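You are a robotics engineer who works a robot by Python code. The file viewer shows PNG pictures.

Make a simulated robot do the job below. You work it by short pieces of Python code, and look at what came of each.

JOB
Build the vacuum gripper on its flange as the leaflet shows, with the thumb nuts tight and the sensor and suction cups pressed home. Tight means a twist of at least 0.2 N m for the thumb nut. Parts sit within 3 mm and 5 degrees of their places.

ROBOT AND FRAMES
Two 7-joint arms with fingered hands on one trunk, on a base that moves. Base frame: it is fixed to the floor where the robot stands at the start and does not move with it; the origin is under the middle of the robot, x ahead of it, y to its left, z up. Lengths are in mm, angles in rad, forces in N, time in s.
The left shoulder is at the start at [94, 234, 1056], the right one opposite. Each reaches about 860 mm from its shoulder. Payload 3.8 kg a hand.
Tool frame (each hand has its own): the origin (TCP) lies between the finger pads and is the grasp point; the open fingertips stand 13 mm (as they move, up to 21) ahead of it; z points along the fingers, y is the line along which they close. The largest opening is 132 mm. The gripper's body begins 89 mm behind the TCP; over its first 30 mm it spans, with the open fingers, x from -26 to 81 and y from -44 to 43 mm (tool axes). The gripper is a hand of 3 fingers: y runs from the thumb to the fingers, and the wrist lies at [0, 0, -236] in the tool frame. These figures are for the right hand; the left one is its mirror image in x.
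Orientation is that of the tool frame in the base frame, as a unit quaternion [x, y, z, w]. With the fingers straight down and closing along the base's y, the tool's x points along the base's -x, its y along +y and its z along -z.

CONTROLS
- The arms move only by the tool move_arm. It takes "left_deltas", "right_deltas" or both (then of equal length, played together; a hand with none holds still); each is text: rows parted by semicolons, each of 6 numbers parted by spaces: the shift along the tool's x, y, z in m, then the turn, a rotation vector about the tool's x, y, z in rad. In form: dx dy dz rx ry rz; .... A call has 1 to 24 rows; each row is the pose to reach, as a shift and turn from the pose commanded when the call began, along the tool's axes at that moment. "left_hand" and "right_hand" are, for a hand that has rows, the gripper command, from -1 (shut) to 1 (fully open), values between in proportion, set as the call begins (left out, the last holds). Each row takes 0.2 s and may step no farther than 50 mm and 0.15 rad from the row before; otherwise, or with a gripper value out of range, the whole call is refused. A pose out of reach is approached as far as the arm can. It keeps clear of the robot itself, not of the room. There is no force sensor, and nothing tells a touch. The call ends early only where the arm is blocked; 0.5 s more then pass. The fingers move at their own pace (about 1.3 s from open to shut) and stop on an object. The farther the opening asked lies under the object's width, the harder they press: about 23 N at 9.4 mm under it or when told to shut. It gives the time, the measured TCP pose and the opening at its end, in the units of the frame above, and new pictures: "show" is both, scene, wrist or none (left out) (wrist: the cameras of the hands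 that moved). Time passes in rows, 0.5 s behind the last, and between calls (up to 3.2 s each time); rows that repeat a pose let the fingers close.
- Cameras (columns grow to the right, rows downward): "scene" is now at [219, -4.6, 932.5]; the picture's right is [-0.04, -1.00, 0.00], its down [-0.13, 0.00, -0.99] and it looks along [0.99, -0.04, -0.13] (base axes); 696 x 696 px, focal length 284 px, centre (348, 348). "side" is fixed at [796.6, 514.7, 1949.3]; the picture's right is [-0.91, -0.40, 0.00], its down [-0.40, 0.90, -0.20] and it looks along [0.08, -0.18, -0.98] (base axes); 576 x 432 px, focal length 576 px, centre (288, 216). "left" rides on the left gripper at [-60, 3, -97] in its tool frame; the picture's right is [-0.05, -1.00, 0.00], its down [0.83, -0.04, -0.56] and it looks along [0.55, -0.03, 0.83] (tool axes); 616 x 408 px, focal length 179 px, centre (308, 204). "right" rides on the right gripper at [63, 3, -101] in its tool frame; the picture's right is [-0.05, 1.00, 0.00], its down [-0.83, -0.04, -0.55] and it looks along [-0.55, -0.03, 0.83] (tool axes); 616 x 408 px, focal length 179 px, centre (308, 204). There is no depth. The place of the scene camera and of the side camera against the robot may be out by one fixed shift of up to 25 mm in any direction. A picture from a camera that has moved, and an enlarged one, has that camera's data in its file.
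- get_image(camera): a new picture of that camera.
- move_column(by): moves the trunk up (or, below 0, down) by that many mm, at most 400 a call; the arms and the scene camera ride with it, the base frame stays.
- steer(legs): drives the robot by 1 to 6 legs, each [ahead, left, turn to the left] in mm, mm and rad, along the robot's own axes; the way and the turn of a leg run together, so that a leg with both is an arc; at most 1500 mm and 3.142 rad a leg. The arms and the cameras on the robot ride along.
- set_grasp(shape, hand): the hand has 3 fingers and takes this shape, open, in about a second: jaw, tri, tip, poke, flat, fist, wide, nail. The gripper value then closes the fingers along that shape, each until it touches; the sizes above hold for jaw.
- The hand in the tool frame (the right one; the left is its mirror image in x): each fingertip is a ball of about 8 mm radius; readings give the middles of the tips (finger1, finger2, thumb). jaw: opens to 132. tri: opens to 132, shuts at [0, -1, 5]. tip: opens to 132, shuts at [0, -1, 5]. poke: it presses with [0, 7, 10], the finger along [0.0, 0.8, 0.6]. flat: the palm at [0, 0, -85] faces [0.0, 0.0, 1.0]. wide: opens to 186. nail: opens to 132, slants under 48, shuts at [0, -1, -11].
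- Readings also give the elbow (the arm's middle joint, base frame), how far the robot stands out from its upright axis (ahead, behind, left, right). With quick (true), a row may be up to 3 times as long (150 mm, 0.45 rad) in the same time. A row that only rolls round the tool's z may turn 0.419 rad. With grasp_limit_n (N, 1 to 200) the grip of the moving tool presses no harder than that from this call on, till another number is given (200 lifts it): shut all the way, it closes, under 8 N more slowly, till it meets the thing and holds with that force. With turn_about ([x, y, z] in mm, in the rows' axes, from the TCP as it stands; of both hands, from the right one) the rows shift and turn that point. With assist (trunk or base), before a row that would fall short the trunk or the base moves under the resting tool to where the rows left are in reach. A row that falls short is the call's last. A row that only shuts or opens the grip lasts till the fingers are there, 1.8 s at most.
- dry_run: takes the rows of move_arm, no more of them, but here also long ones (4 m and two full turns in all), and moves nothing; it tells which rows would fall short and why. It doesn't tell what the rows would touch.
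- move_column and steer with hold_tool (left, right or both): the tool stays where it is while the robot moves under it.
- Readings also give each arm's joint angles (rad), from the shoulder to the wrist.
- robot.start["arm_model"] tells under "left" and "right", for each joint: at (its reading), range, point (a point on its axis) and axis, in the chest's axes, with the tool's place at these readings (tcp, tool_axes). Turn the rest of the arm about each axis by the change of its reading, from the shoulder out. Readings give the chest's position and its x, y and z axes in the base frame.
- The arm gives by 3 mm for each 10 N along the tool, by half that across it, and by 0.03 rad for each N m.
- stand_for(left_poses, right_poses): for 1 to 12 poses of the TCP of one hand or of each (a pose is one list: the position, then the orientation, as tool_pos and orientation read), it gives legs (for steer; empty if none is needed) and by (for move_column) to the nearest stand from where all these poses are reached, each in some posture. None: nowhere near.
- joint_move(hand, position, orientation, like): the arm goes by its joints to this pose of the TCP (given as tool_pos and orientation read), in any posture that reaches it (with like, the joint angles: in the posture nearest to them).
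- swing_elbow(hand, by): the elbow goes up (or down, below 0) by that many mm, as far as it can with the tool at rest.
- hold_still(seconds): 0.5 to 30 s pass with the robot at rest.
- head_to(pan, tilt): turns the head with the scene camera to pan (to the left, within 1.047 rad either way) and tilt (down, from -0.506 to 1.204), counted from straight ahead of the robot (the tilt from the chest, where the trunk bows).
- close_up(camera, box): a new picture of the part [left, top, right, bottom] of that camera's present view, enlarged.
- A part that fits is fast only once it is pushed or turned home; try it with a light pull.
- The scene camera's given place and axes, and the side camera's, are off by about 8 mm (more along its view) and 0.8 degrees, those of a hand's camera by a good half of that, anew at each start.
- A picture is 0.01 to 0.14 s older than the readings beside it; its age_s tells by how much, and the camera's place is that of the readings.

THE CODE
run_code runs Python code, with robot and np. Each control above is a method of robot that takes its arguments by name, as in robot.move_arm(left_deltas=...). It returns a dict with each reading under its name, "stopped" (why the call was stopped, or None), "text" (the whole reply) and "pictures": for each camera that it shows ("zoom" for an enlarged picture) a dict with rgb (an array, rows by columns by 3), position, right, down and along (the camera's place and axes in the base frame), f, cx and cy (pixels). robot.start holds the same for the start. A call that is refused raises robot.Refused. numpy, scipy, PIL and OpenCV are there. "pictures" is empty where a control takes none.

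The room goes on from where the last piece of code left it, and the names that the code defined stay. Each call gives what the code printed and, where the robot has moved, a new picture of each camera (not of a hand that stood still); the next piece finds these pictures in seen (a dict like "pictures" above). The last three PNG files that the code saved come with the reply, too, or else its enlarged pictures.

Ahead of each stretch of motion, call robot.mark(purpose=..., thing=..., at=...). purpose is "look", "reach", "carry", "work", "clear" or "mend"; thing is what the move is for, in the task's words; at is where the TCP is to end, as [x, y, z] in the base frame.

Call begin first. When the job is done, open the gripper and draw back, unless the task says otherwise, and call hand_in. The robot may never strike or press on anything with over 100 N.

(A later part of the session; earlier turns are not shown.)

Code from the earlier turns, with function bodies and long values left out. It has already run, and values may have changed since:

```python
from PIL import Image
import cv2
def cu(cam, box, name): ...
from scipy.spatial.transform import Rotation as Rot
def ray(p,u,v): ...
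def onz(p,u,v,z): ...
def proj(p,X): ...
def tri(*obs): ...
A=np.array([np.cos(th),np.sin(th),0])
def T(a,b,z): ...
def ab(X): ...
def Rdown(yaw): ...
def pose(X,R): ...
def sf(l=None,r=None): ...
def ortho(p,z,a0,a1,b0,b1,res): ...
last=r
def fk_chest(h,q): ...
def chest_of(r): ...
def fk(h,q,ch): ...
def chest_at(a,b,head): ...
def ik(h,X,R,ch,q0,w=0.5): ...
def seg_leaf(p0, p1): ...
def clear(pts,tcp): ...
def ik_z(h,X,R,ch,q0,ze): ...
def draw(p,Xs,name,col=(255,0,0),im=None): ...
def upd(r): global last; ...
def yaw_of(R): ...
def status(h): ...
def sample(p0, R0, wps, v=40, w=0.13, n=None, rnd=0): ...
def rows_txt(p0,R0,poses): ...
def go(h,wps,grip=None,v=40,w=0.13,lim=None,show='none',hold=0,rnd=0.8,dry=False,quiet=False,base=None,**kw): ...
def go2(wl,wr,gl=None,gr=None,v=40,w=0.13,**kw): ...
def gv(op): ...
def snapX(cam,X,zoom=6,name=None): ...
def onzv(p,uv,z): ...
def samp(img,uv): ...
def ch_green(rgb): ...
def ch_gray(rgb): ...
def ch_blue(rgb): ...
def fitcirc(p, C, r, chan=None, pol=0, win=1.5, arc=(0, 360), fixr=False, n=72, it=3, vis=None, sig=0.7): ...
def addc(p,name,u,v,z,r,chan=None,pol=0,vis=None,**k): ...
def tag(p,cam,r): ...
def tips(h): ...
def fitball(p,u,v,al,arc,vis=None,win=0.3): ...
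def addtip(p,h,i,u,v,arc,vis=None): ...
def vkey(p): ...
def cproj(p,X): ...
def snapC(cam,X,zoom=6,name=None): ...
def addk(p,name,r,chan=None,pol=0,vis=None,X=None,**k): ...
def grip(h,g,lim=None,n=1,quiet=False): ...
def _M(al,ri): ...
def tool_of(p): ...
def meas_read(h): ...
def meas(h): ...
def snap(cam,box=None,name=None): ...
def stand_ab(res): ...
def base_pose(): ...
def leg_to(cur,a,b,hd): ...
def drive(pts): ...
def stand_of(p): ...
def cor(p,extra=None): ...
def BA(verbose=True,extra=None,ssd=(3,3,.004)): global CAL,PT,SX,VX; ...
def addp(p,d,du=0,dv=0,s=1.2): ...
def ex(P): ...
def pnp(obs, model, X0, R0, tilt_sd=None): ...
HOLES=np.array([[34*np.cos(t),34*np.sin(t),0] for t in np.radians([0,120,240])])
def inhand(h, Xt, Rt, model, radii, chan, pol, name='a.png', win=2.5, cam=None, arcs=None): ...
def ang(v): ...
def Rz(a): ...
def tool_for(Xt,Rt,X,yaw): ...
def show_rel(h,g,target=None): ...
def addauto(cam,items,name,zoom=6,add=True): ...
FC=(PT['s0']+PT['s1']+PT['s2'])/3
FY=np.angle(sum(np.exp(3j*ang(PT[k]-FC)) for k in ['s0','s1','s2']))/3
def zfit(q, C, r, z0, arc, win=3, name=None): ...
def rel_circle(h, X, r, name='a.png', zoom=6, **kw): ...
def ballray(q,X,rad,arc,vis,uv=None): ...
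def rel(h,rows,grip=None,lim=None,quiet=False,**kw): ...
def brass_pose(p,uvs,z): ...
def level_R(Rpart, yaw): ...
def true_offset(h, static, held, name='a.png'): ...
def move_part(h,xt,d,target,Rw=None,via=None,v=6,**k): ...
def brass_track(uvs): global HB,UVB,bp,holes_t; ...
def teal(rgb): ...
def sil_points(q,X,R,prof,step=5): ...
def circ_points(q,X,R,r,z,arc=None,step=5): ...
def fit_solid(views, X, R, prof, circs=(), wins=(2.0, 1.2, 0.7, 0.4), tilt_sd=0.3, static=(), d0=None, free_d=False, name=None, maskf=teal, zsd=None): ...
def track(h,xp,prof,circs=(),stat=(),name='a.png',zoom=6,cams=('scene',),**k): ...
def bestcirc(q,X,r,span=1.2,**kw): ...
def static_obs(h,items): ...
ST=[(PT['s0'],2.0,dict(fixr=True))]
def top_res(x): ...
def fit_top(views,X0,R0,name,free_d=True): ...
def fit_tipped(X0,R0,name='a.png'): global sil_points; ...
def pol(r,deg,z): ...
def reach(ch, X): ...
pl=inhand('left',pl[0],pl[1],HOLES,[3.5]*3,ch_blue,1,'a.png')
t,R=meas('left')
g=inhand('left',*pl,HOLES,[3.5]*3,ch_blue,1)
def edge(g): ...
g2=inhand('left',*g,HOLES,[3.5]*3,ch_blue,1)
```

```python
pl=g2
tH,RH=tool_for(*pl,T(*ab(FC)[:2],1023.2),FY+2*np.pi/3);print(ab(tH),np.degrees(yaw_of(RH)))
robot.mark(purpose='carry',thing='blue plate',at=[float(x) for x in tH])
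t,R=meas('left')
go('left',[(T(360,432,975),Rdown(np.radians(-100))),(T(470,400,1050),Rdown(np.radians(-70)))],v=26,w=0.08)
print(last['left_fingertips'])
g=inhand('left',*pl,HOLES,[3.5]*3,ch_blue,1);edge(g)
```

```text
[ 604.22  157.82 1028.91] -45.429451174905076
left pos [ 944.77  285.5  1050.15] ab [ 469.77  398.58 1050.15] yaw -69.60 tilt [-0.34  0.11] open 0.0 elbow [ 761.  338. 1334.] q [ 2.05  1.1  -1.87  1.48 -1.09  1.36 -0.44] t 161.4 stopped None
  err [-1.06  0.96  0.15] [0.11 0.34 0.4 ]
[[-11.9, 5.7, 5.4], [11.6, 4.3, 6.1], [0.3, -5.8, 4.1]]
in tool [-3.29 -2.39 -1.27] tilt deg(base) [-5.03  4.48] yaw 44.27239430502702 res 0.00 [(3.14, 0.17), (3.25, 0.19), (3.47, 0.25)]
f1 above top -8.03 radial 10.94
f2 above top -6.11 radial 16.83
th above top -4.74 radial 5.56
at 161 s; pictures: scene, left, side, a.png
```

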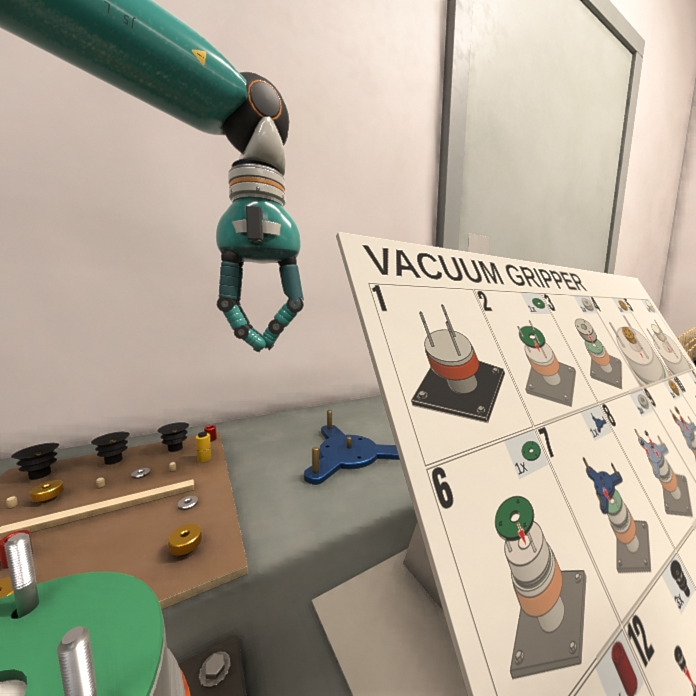

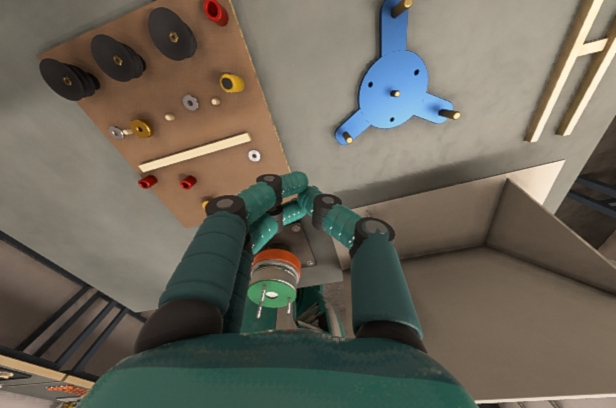

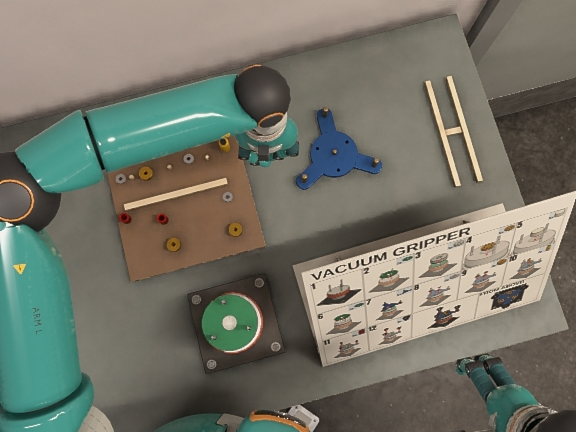

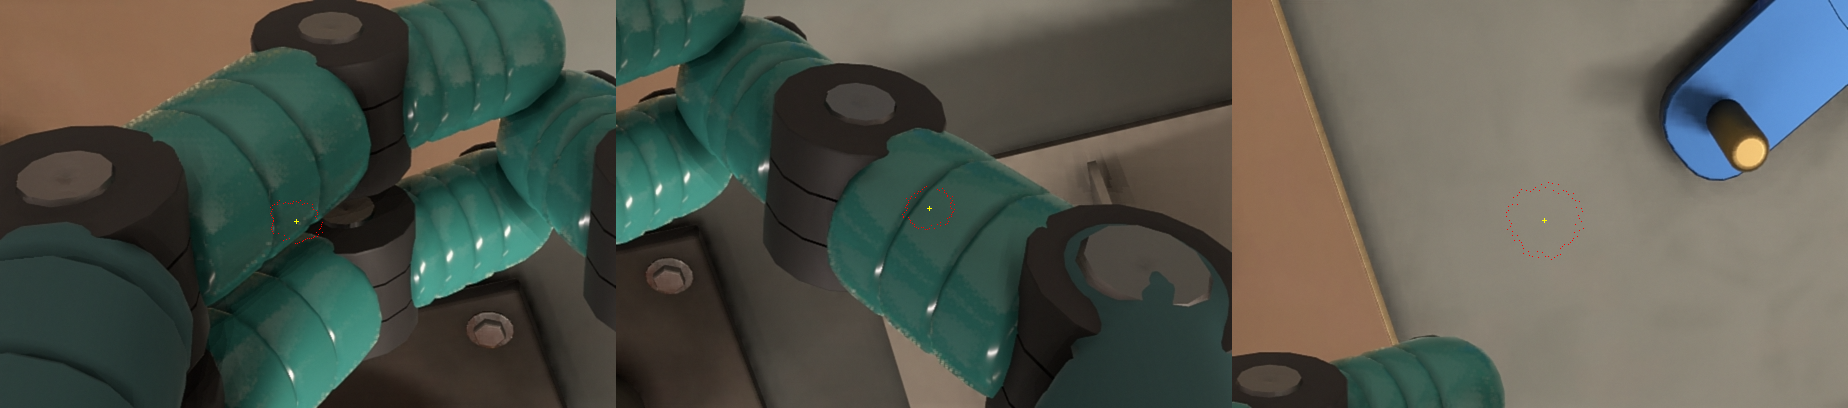

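```python
p=cor(snap('left'))
Hs=[onz(p,u,v,870.1) for u,v in [(370,84),(416,72),(391,123)]]
C=np.mean(Hs,0);print(ab(C),[ (np.linalg.norm(h-C).round(1),np.degrees(ang(h-C)).round(1)) for h in Hs])
y0=ang(Hs[0]-C)
t,R=meas('left')
gg=(R.inv().apply(C-t),R.inv()*Rz(y0))
print(HOLES)
gg=inhand('left',*gg,HOLES,[3.5]*3,ch_blue,1)
print(ab(t+R.apply(gg[0])))
snapC('scene',C,6,'b.png')
```

```text
[340.02 423.99 870.1 ] [(np.float64(34.7), np.float64(3.7)), (np.float64(34.9), np.float64(-111.3)), (np.float64(37.4), np.float64(126.0))]
[[ 34.     0.     0.  ]
 [-17.    29.44   0.  ]
 [-17.   -29.44   0.  ]]
in tool [ -66.29 -115.28  180.39] tilt deg(base) [-0.05 -0.01] yaw 6.568065361034996 res 0.00 [(3.44, 0.02), (3.43, 0.03), (3.45, 0.03)]
[338.99 424.84 870.07]
at 161 s; pictures: a.png, b.png
```

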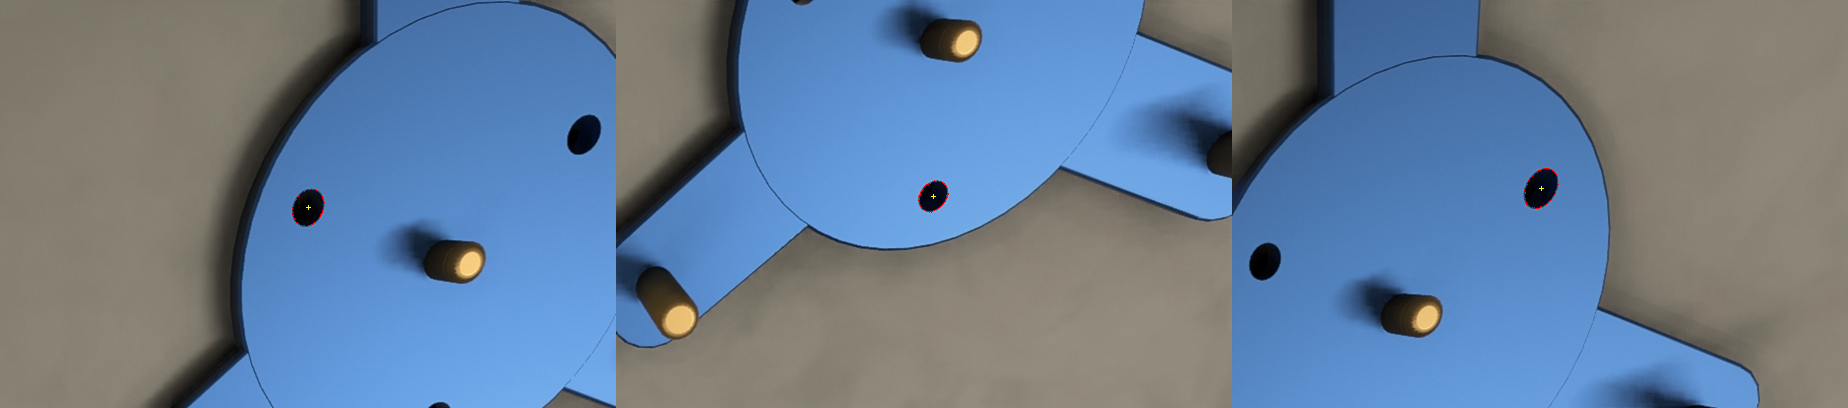

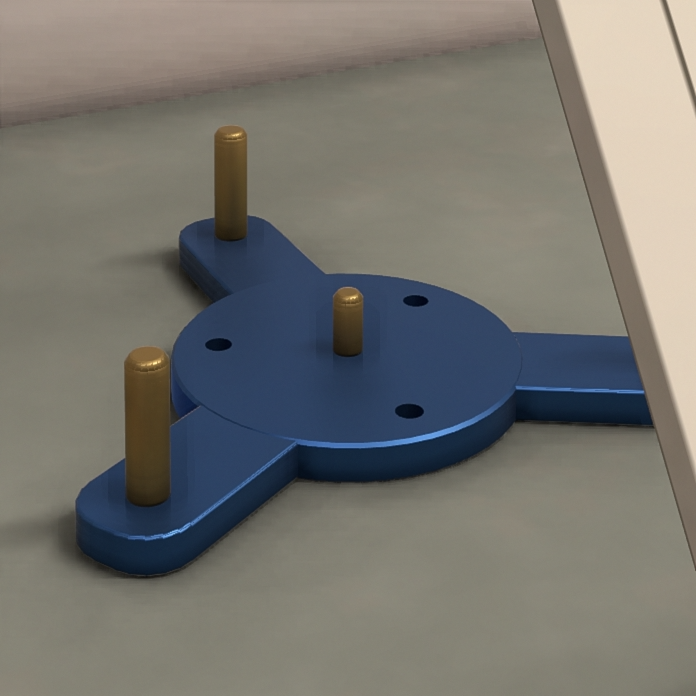

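```python
t,R=meas('left');PCn=t+R.apply(gg[0]);PYn=ang((R*gg[1]).apply([1,0,0]))
# desired plate pose in tool: hole 0 at 66.5 deg in the tool, centre at x=-3.5
a_=np.radians(66.5);Rt_d=Rot.from_matrix([[np.cos(a_),np.sin(a_),0],[np.sin(a_),-np.cos(a_),0],[0,0,-1]])
Xt_d=np.array([-3.5,-0.6,2.0])
tg,Rg=tool_for(Xt_d,Rt_d,PCn,PYn);print(ab(tg),np.degrees(yaw_of(Rg)))
robot.mark(purpose='mend',thing='blue plate',at=[float(x) for x in tg])
go('left',[(tg+[0,0,85]+A*10,Rg),(tg+[0,0,17],Rg)],grip=gv(103),v=36,w=0.13,rnd=0.6)
print(last['left_fingertips'])
t,R=meas('left')
gg=inhand('left',R.inv().apply(PCn-t),R.inv()*Rz(PYn),HOLES,[3.5]*3,ch_blue,1)
print(gg[1].as_matrix(),ab(t+R.apply(gg[0])))
snapC('scene',PCn,5,'b.png')
```

```text
[342.21 423.35 872.07] -106.931934638965
left pos [860.27 185.9  889.04] ab [341.63 423.93 889.04] yaw -107.28 tilt [ 0.55 -0.21] open 100.8 elbow [ 605.  296. 1192.] q [ 1.69  0.52 -1.75  0.66 -1.17  1.31 -1.32] t 163.6 stopped None
  err [-0.09 -0.82 -0.02] [-0.21 -0.55 -0.35]
[[-11.5, 59.3, 4.9], [11.6, 58.5, 4.9], [-0.8, -60.3, 4.5]]
in tool [-2.33 -0.68 19.38] tilt deg(base) [-0.06  0.09] yaw 6.5534748583693005 res 0.00 [(3.52, 0.02), (3.5, 0.02), (3.52, 0.01)]
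[[ 0.4   0.91  0.  ]
 [ 0.91 -0.4   0.01]
 [ 0.01 -0.   -1.  ]] [339.42 424.85 869.66]
at 164 s; pictures: scene, left, side, a.png, b.png
```

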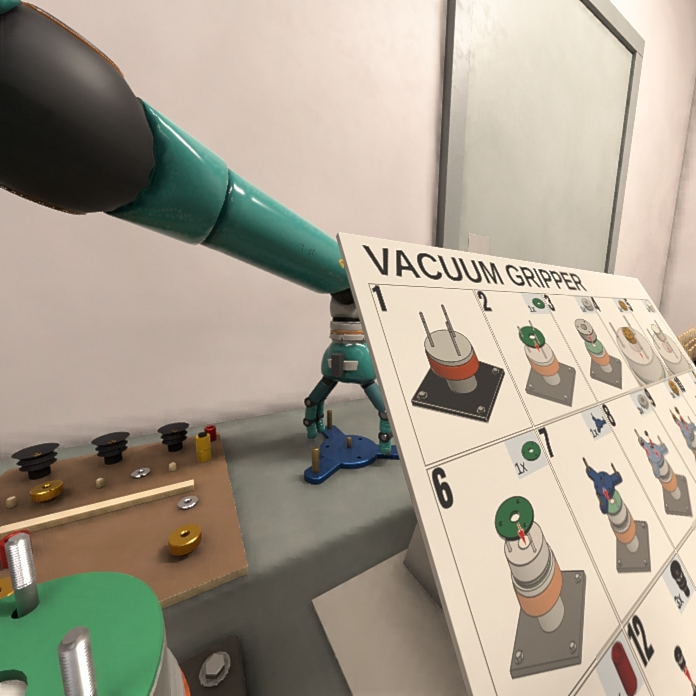

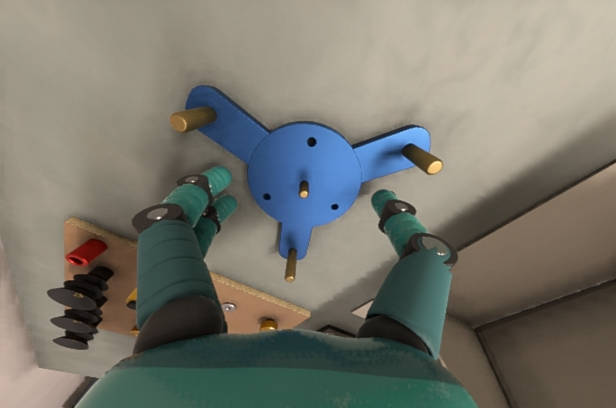

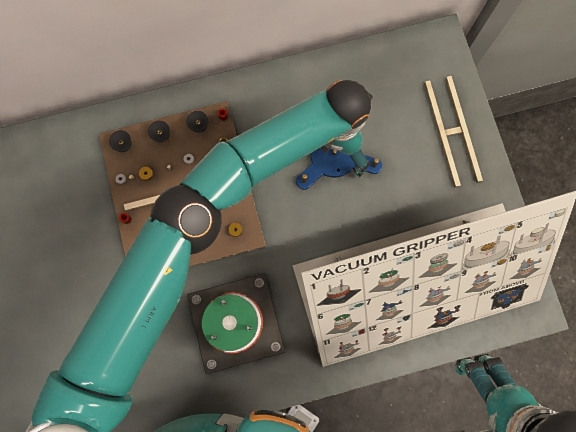

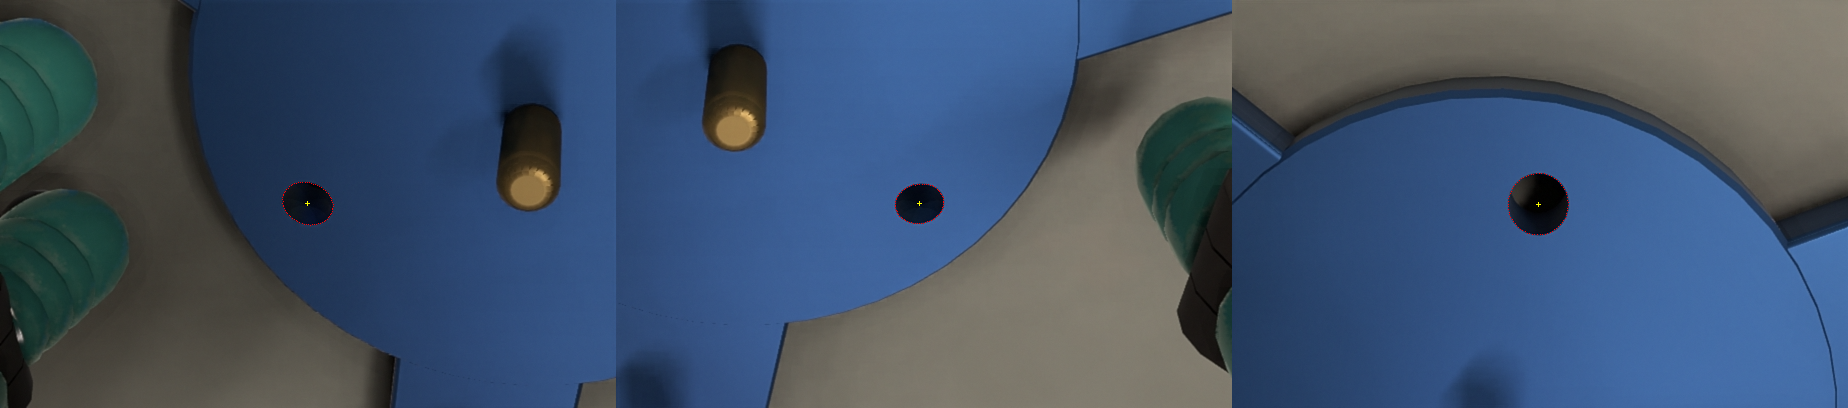

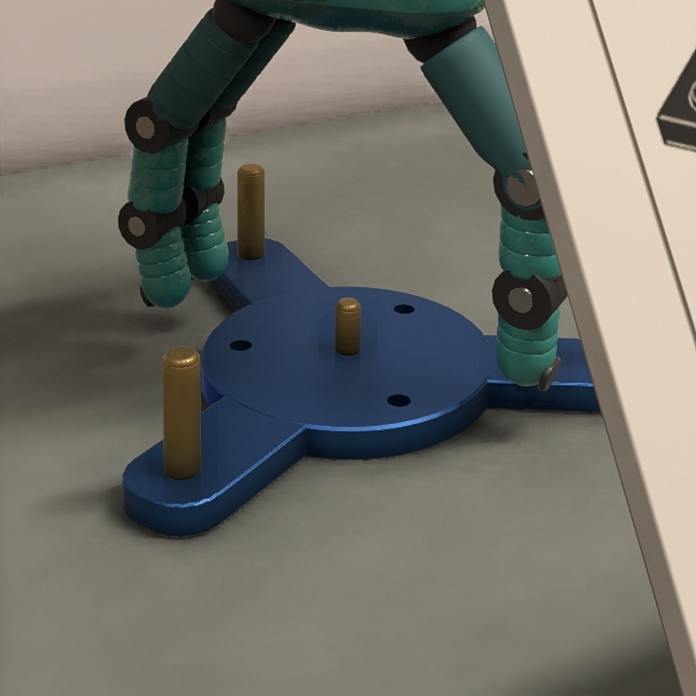

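```python
t,R=meas('left');PCn=t+R.apply(gg[0]);Rp=R*gg[1]
Rg=Rp*Rt_d.inv()*Rot.from_rotvec([np.radians(-0.5),0,0])   # thumb (-y) a little lower
print('thumb z gain',(Rg.apply([0,-54,0])[2]))
tg=PCn-Rg.apply([-3.5,-0.6,1.6])
go('left',[(tg+[0,0,5],Rg),(tg,Rg)],v=8,rnd=0)
print(last['left_fingertips'])
t,R=meas('left')
gg=inhand('left',R.inv().apply(PCn-t),R.inv()*Rp,HOLES,[3.5]*3,ch_blue,1);edge(gg)
snapC('scene',PCn,5,'b.png')
```

```text
thumb z gain -0.5529819679466506
left pos [862.65 186.84 873.26] ab [344.08 424.67 873.26] yaw -106.79 tilt [ 0.31 -0.32] open 100.7 elbow [ 604.  292. 1186.] q [ 1.66  0.5  -1.78  0.64 -1.15  1.28 -1.33] t 164.6 stopped None
  err [ 1.96 -0.14  2.  ] [-0.08  0.23  0.16]
[[-11.8, 60.2, 5.2], [12.4, 60.0, 5.6], [-0.8, -60.3, 4.5]]
in tool [-4.5  -2.52  3.27] tilt deg(base) [-0.01  0.05] yaw 6.53980003417732 res 0.00 [(3.53, 0.02), (3.51, 0.02), (3.53, 0.02)]
f1 above top -1.51 radial 63.15
f2 above top -1.98 radial 64.77
th above top -1.60 radial 57.89
at 165 s; pictures: scene, left, side, a.png, b.png
```

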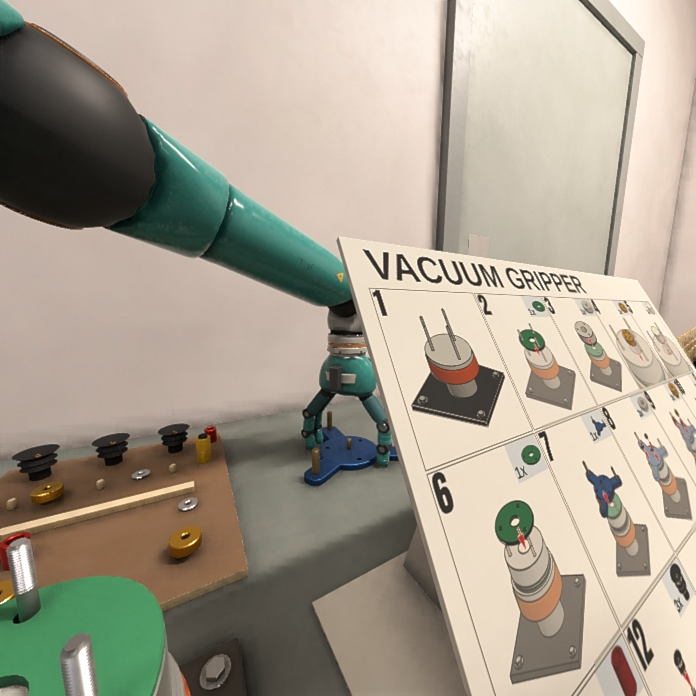

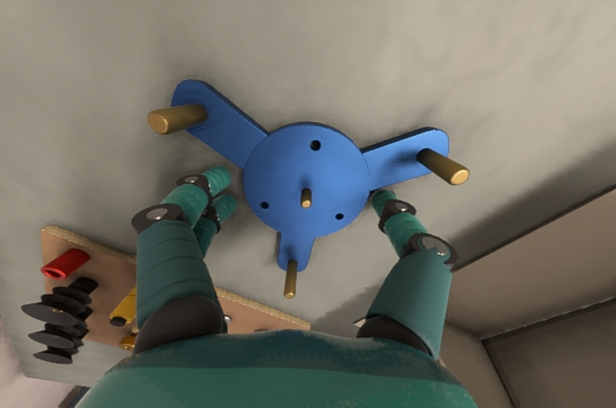

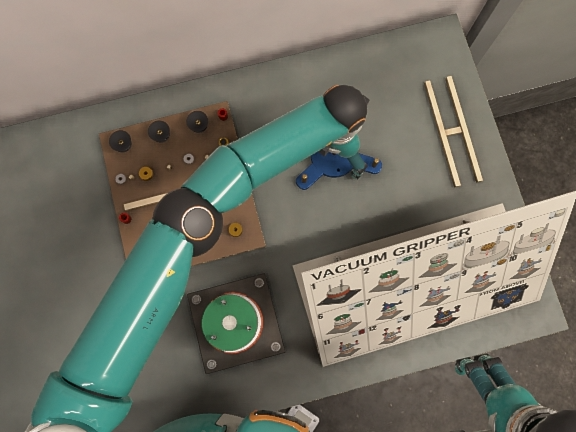

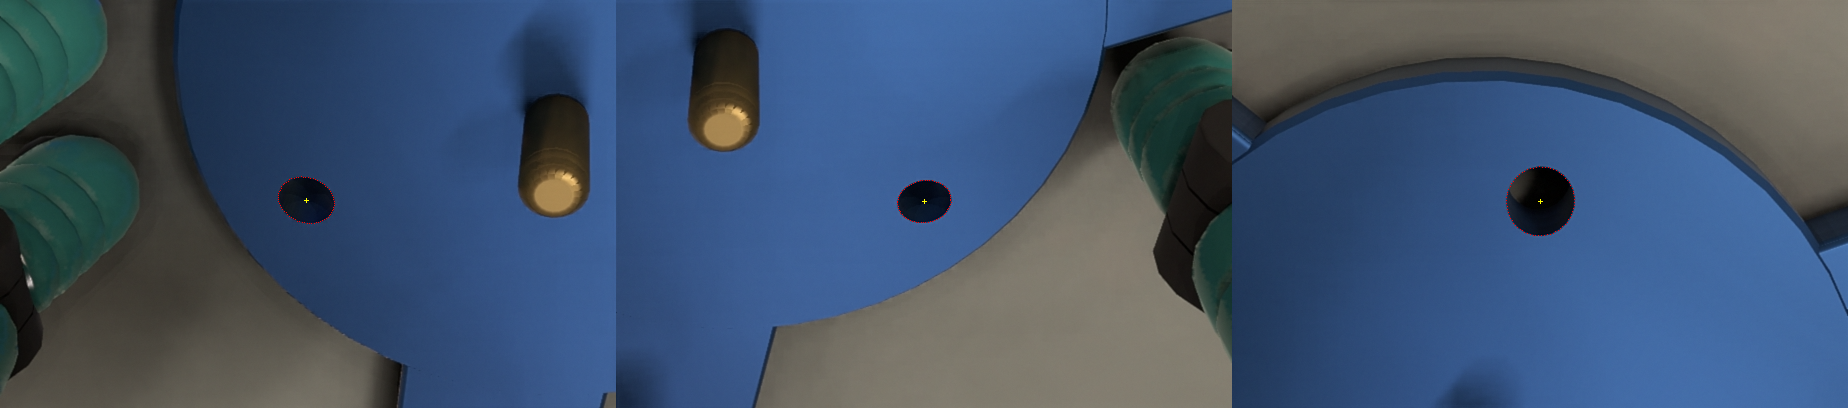

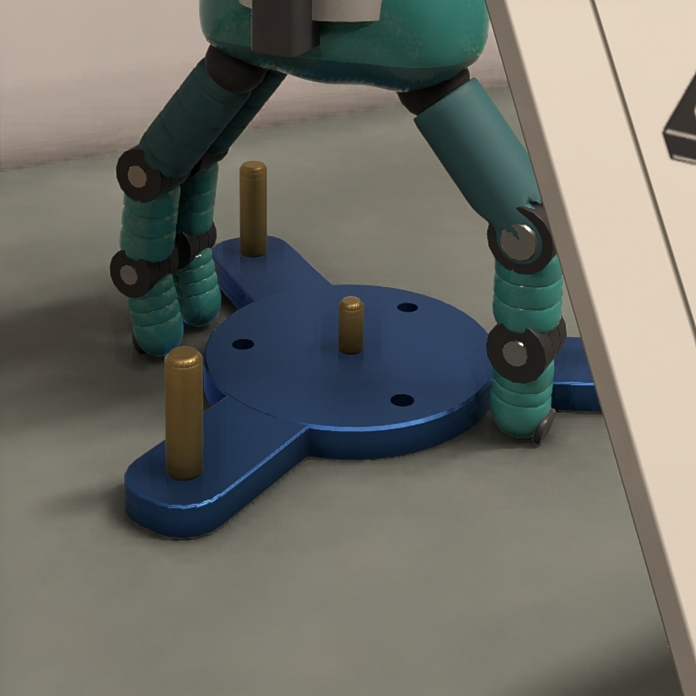

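```python
rel('left',[[0,-1,0.4]]*5,grip=-1,lim=18)
g=inhand('left',*gg,HOLES,[3.5]*3,ch_blue,1);edge(g)
```

```text
left pos [861.99 188.87 872.67] ab [344.83 422.68 872.67] yaw -106.93 tilt [ 0.48 -0.46] open 86.0 elbow [ 604.  292. 1186.] q [ 1.66  0.5  -1.78  0.65 -1.15  1.28 -1.33] t 165.9 stopped None
  tips [[-11.4, 51.4, 5.1], [12.8, 49.9, 4.5], [0.3, -55.3, 3.7]]
in tool [-4.8  -1.74  3.65] tilt deg(base) [0.02 0.13] yaw 6.464841817141808 res 0.00 [(3.53, 0.02), (3.51, 0.02), (3.53, 0.02)]
f1 above top -0.90 radial 53.56
f2 above top -0.39 radial 54.56
th above top -0.60 radial 53.80
at 166 s; pictures: scene, left, side, a.png
```

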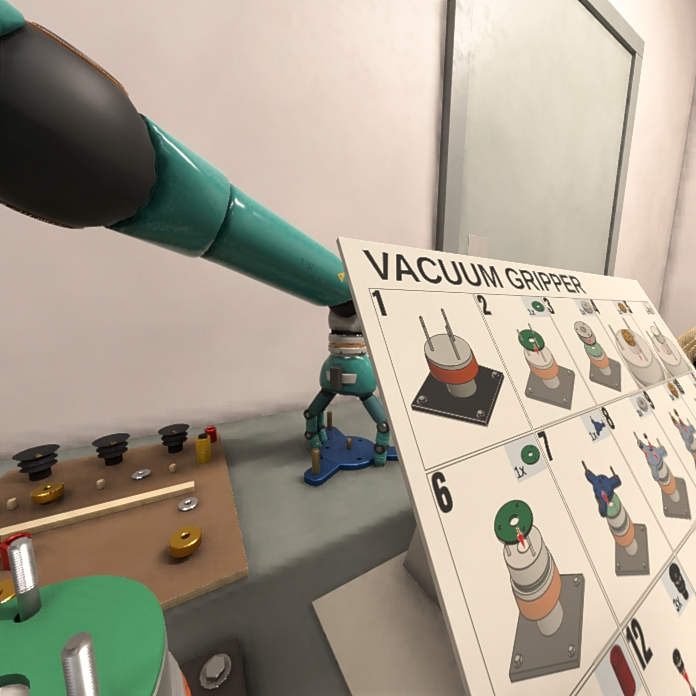

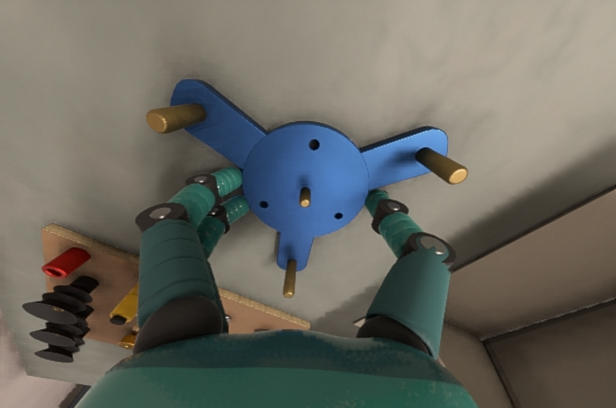

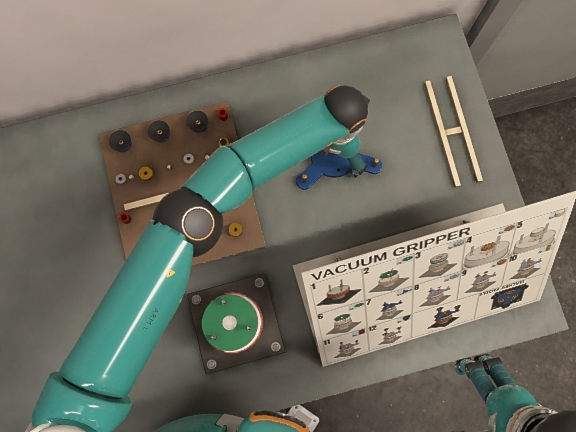

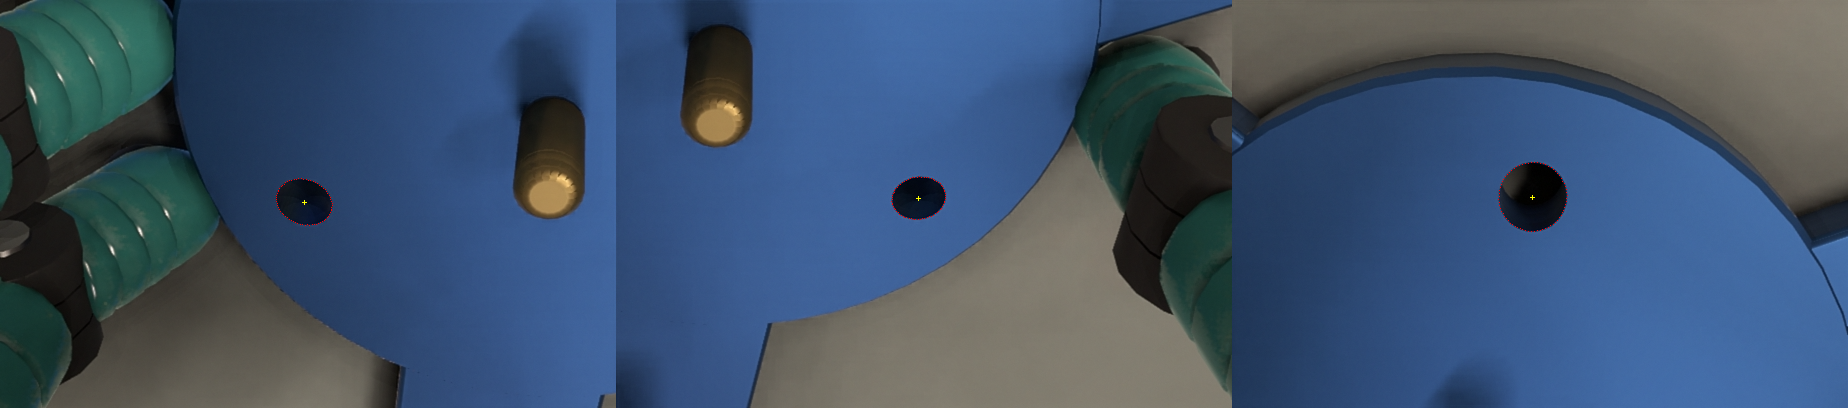

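```python
t,R=meas('left')
robot.mark(purpose='carry',thing='blue plate',at=[float(x) for x in t+[0,0,12]])
rel('left',[[0,0,-z] for z in (0,1,3,6,10,13)])
g=inhand('left',*g,HOLES,[3.5]*3,ch_blue,1);edge(g)
snapC('scene',PCn,5,'b.png')
```

```text
left pos [861.02 187.93 885.21] ab [343.48 422.81 885.21] yaw -106.89 tilt [ 0.23 -0.25] open 80.6 elbow [ 605.  293. 1192.] q [ 1.68  0.51 -1.78  0.66 -1.15  1.29 -1.32] t 167.7 stopped None
  tips [[-12.1, 49.9, 4.3], [11.6, 46.6, 5.0], [0.1, -51.3, 4.3]]
in tool [-4.75 -1.32  3.94] tilt deg(base) [-0.06 -0.32] yaw 6.455061312890353 res 0.00 [(3.55, 0.02), (3.52, 0.02), (3.54, 0.02)]
f1 above top -0.00 radial 51.75
f2 above top -0.93 radial 50.64
th above top -0.69 radial 50.21
at 168 s; pictures: scene, left, side, a.png, b.png
```

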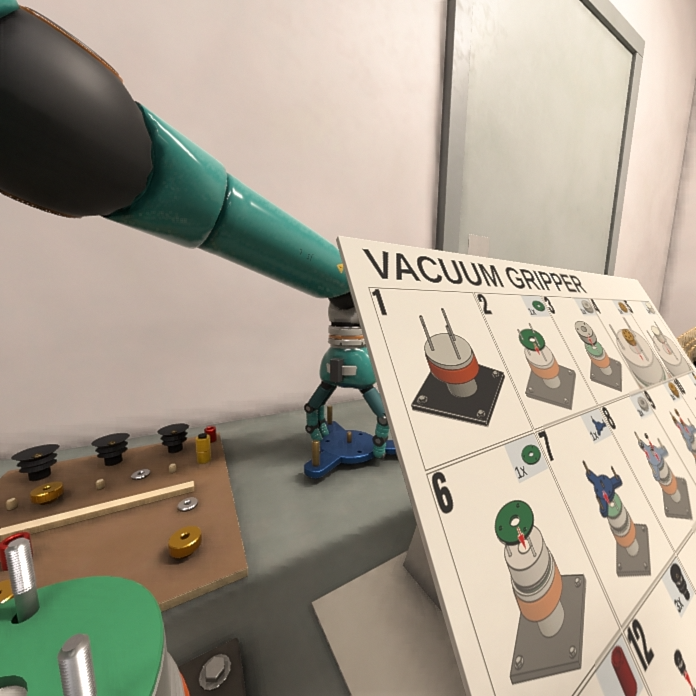

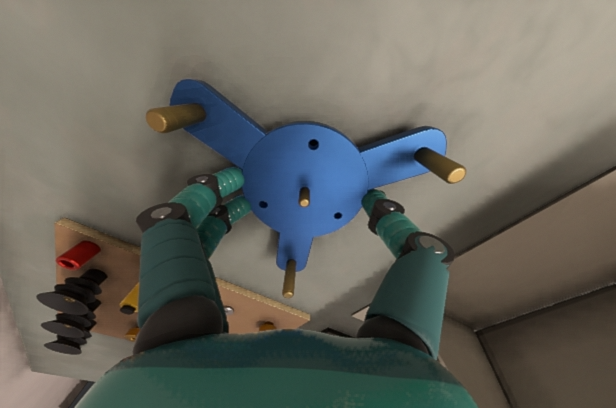

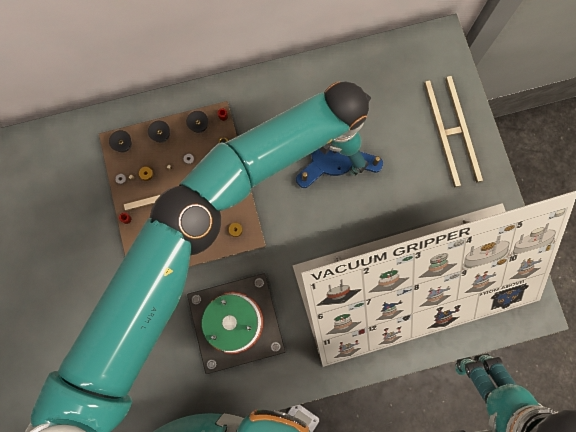

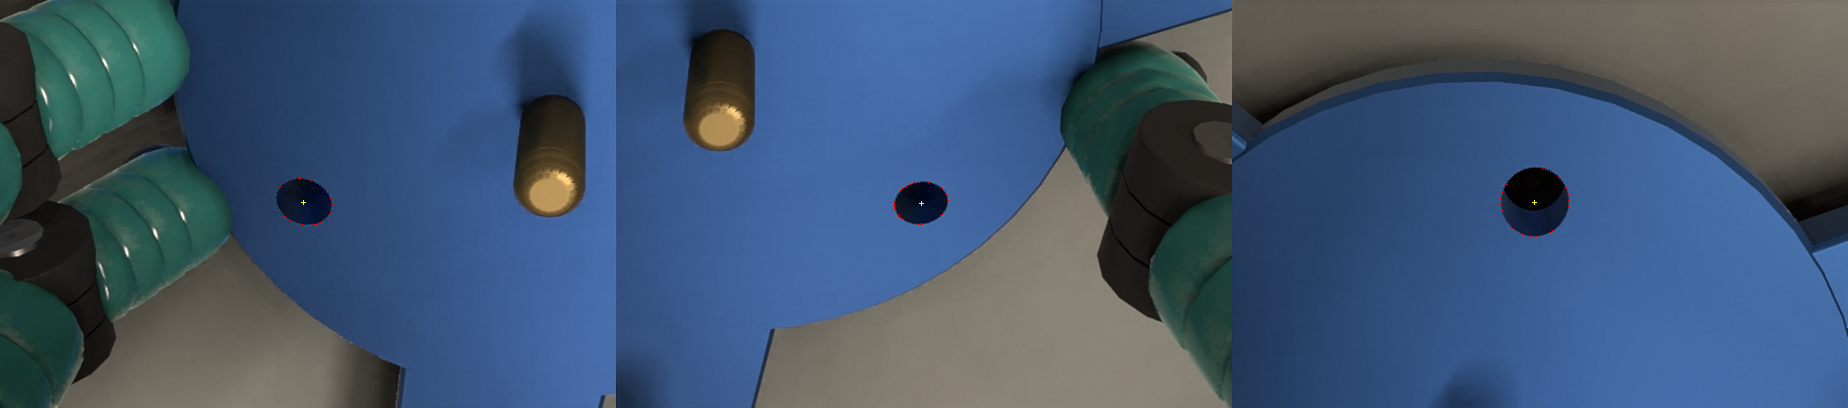

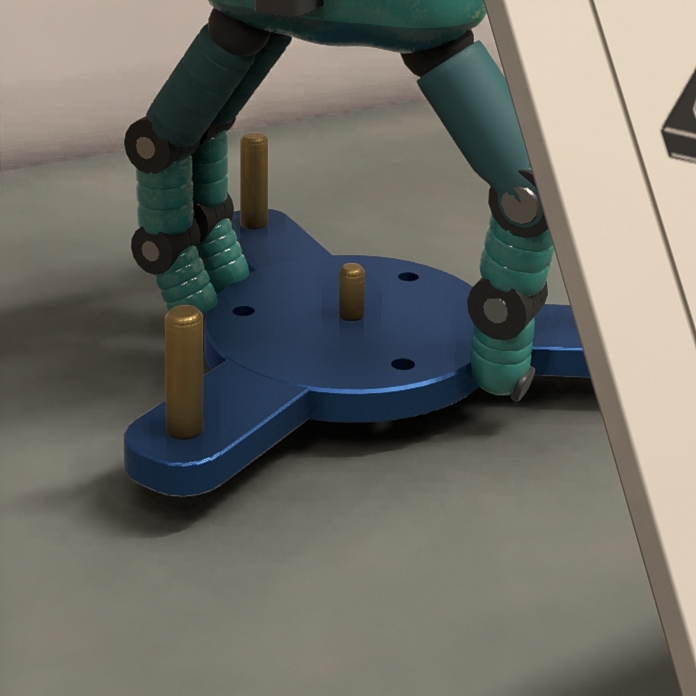

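```python
g0=g
tH,RH=tool_for(*g,T(*ab(FC)[:2],1023.2),FY+2*np.pi/3)
robot.mark(purpose='carry',thing='blue plate',at=[float(x) for x in tH])
t,R=meas('left')
go('left',[(T(400,420,905),Rz(np.radians(12))*R)],v=12,w=0.06)
print(last['left_fingertips'])
g=inhand('left',*g,HOLES,[3.5]*3,ch_blue,1);edge(g)
print('change',g[0]-g0[0],np.degrees((g[1]*g0[1].inv()).as_rotvec()))
```

```text
left pos [902.45 226.05 903.43] ab [399.64 418.77 903.43] yaw -94.88 tilt [ 0.48 -0.09] open 80.6 elbow [ 669.  333. 1234.] q [ 1.74  0.78 -1.83  1.1  -1.18  1.21 -0.96] t 169.2 stopped None
  err [-1.05  0.74 -1.57] [ 0.1  -0.2   0.01]
[[-12.1, 49.9, 4.3], [11.6, 46.6, 5.0], [0.1, -51.3, 4.3]]
in tool [-4.79 -1.3   3.96] tilt deg(base) [-0.18 -0.52] yaw 18.456106289960495 res 0.00 [(3.54, 0.02), (3.53, 0.02), (3.55, 0.02)]
f1 above top 0.04 radial 51.73
f2 above top -0.92 radial 50.63
th above top -0.70 radial 50.23
change [-0.03  0.02  0.02] [0.02 0.09 0.  ]
at 169 s; pictures: scene, left, side, a.png
```

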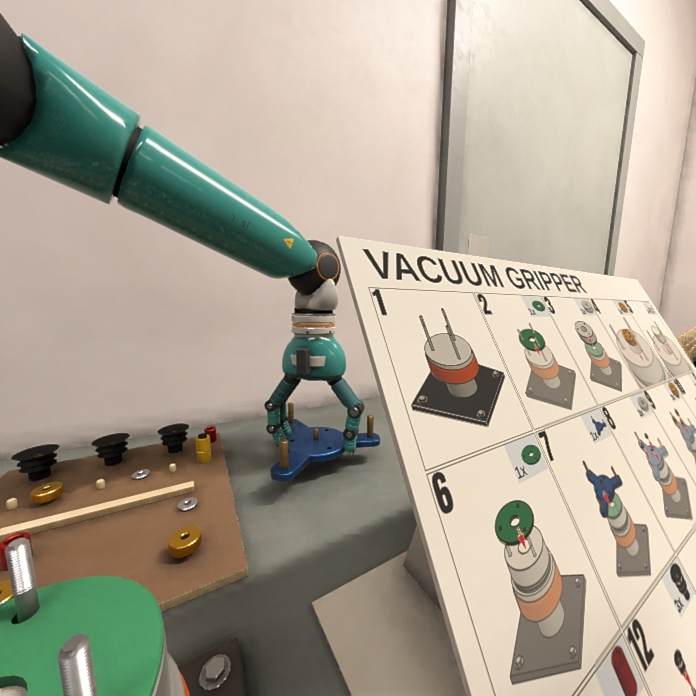

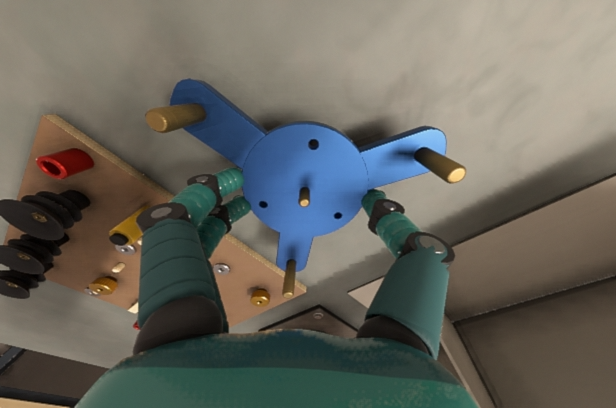

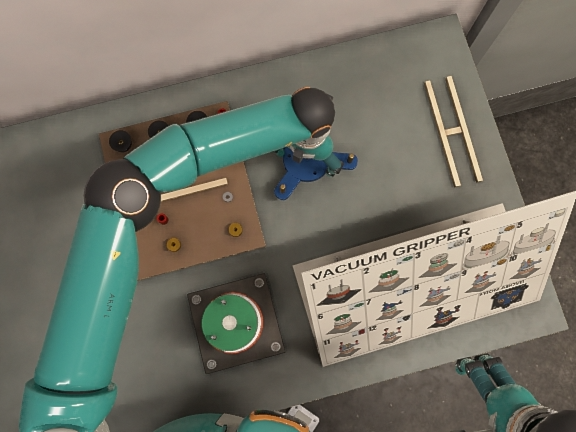

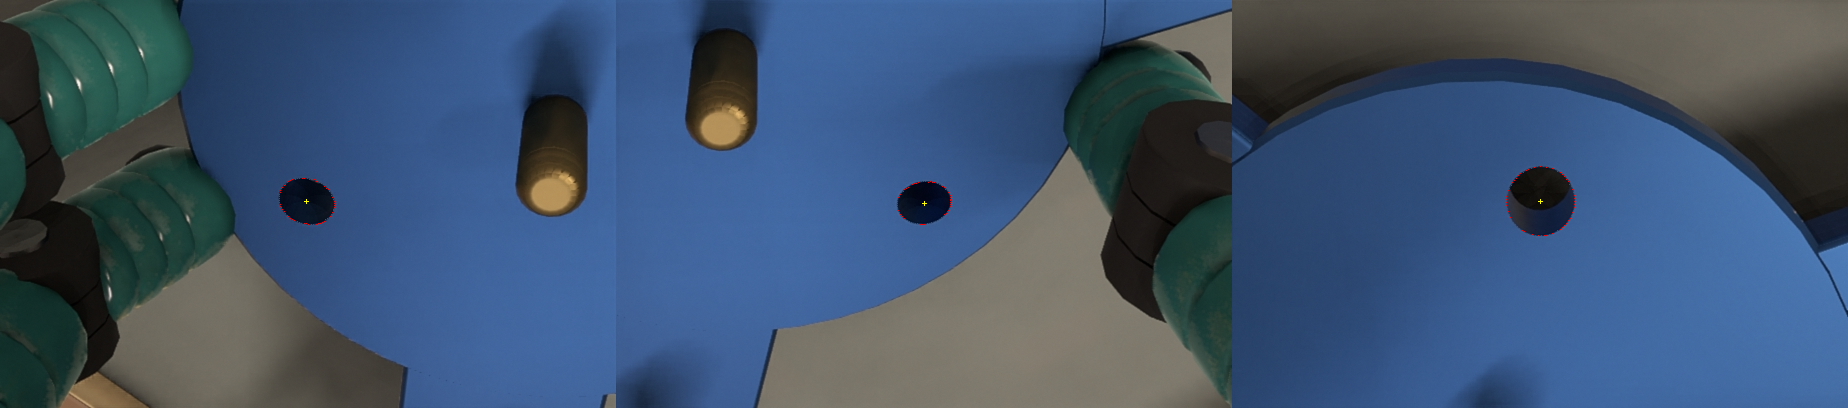

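```python
t,R=meas('left')
go('left',[(T(425,410,960),Rz(np.radians(18))*R)],v=12,w=0.06,quiet=True)
drive([(745,-190,-95)]);status('left')
print(last['left_fingertips'])
g=inhand('left',*g,HOLES,[3.5]*3,ch_blue,1);edge(g)
print('change',g[0]-g0[0],np.degrees((g[1]*g0[1].inv()).as_rotvec()))
```

```text
base [ 741.04 -187.06] -94.88181087366432 None 172.8
left pos [967.07 338.17 958.22] ab [520.01 371.25 958.22] yaw -74.66 tilt [0.37 0.24] open 80.6 elbow [ 794.  289. 1280.] q [ 1.86  0.91 -1.84  1.28 -1.16  1.26 -0.59] t 172.8 stopped None
[[-12.1, 49.9, 4.3], [11.6, 46.6, 5.0], [0.1, -51.3, 4.3]]
in tool [-4.81 -1.3   4.02] tilt deg(base) [ 0.13 -0.84] yaw 38.66518281726422 res 0.00 [(3.53, 0.02), (3.53, 0.02), (3.57, 0.02)]
f1 above top 0.10 radial 51.72
f2 above top -0.91 radial 50.63
th above top -0.62 radial 50.24
change [-0.05  0.02  0.09] [-0.01  0.22  0.02]
at 173 s; pictures: scene, right, left, side, a.png
```

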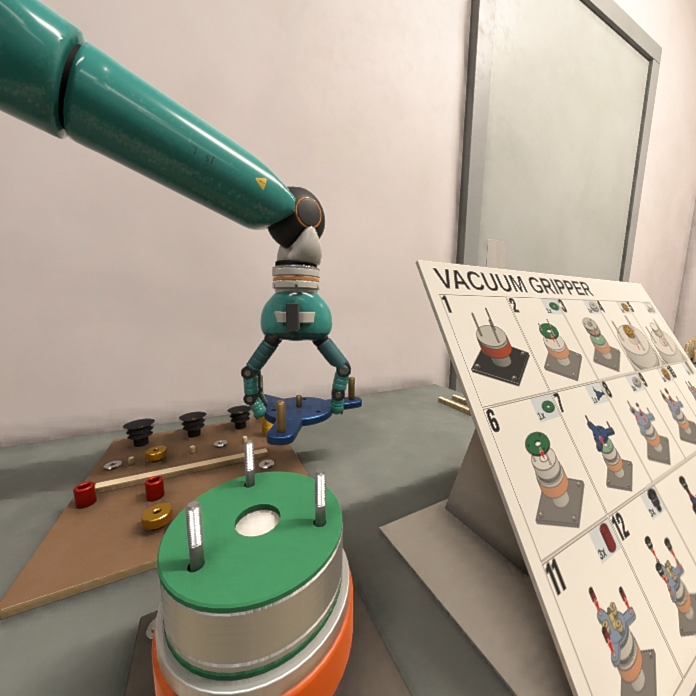

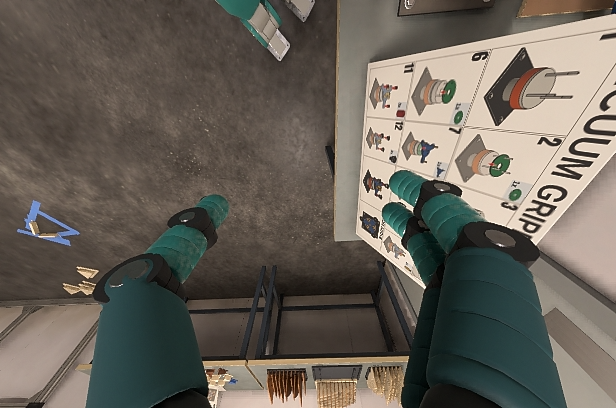

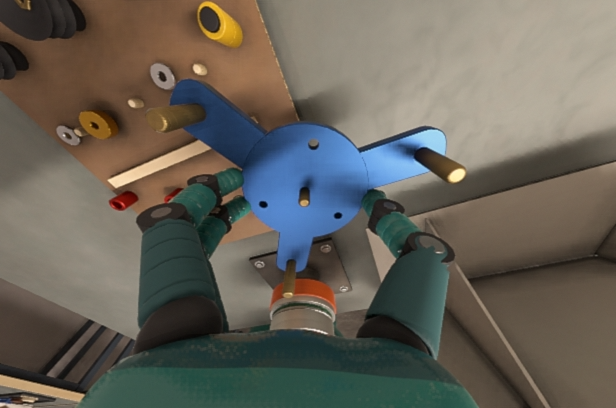

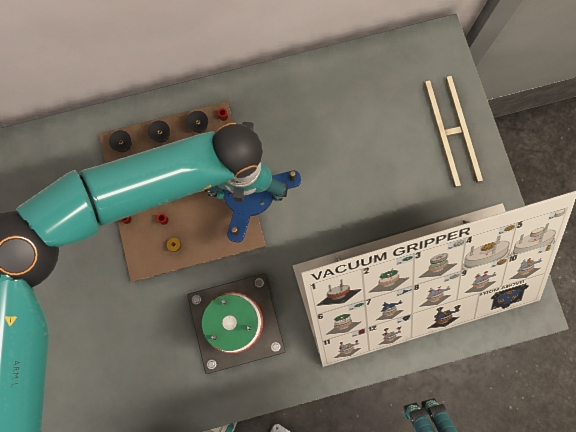

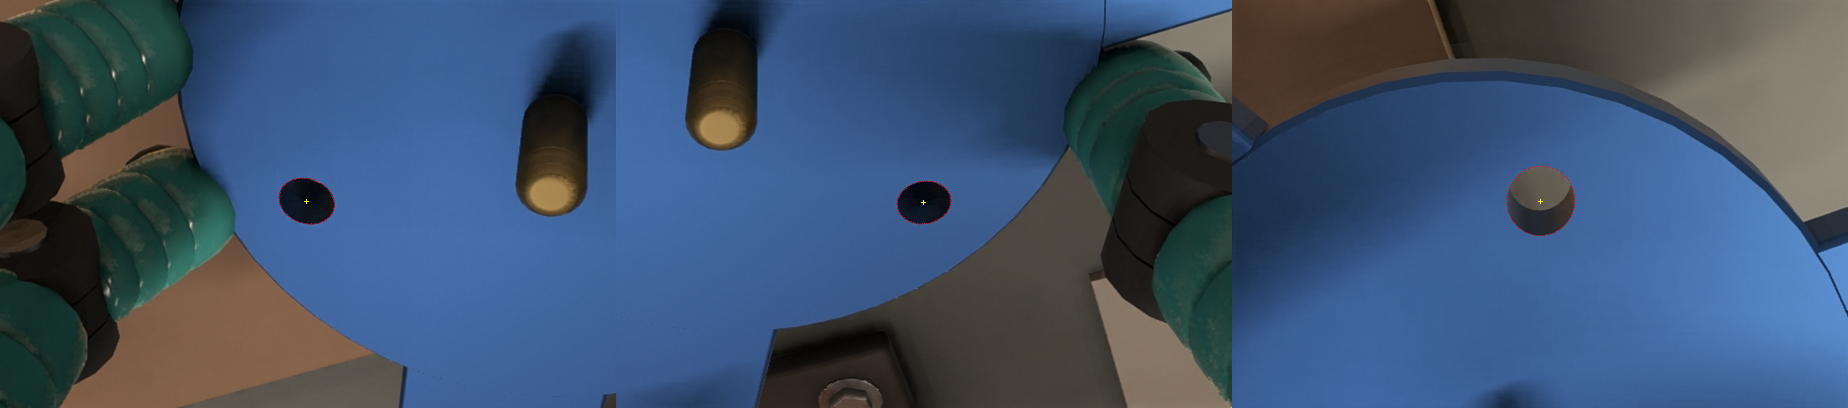

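```python
p=snap('scene');print(ab(cor(p)['position']),last['head pan, tilt'],last['trunk travel left (down, up)'])
print(ST)
print({k:ab(PT[k]) for k in ['s0','s1','s2']},ab(FC))
ims=[]
for k in ['s0','s1','s2']:
    p=snapC('scene',PT[k],12);q=cor(p);v=p['rgb'].copy()
    for r,z in [(2,0),(3,-1),(3,-8),(3,-20),(3.5,-29.5)]:
        an=np.linspace(0,2*np.pi,40);uv=proj(q,PT[k]+np.c_[r*np.cos(an),r*np.sin(an),z+0*an])
        for u,w in uv: cv2.circle(v,(int(u),int(w)),1,(255,0,0),-1)
    ims.append(v[:,148:548])
Image.fromarray(np.hstack(ims)).save('a.png')
```

```text
[ 620.4    11.59 1088.35] [0.298, 0.131] [-478.0, 3.0]
[(array([ 920.41,  528.31, 1003.26]), 2.0, {'fixr': True})]
{'s0': array([ 601.86,  193.4 , 1003.26]), 's1': array([ 572.33,  142.48, 1003.23]), 's2': array([ 631.21,  142.33, 1003.25])} [ 601.8   159.4  1003.25]
at 173 s; pictures: a.png
```

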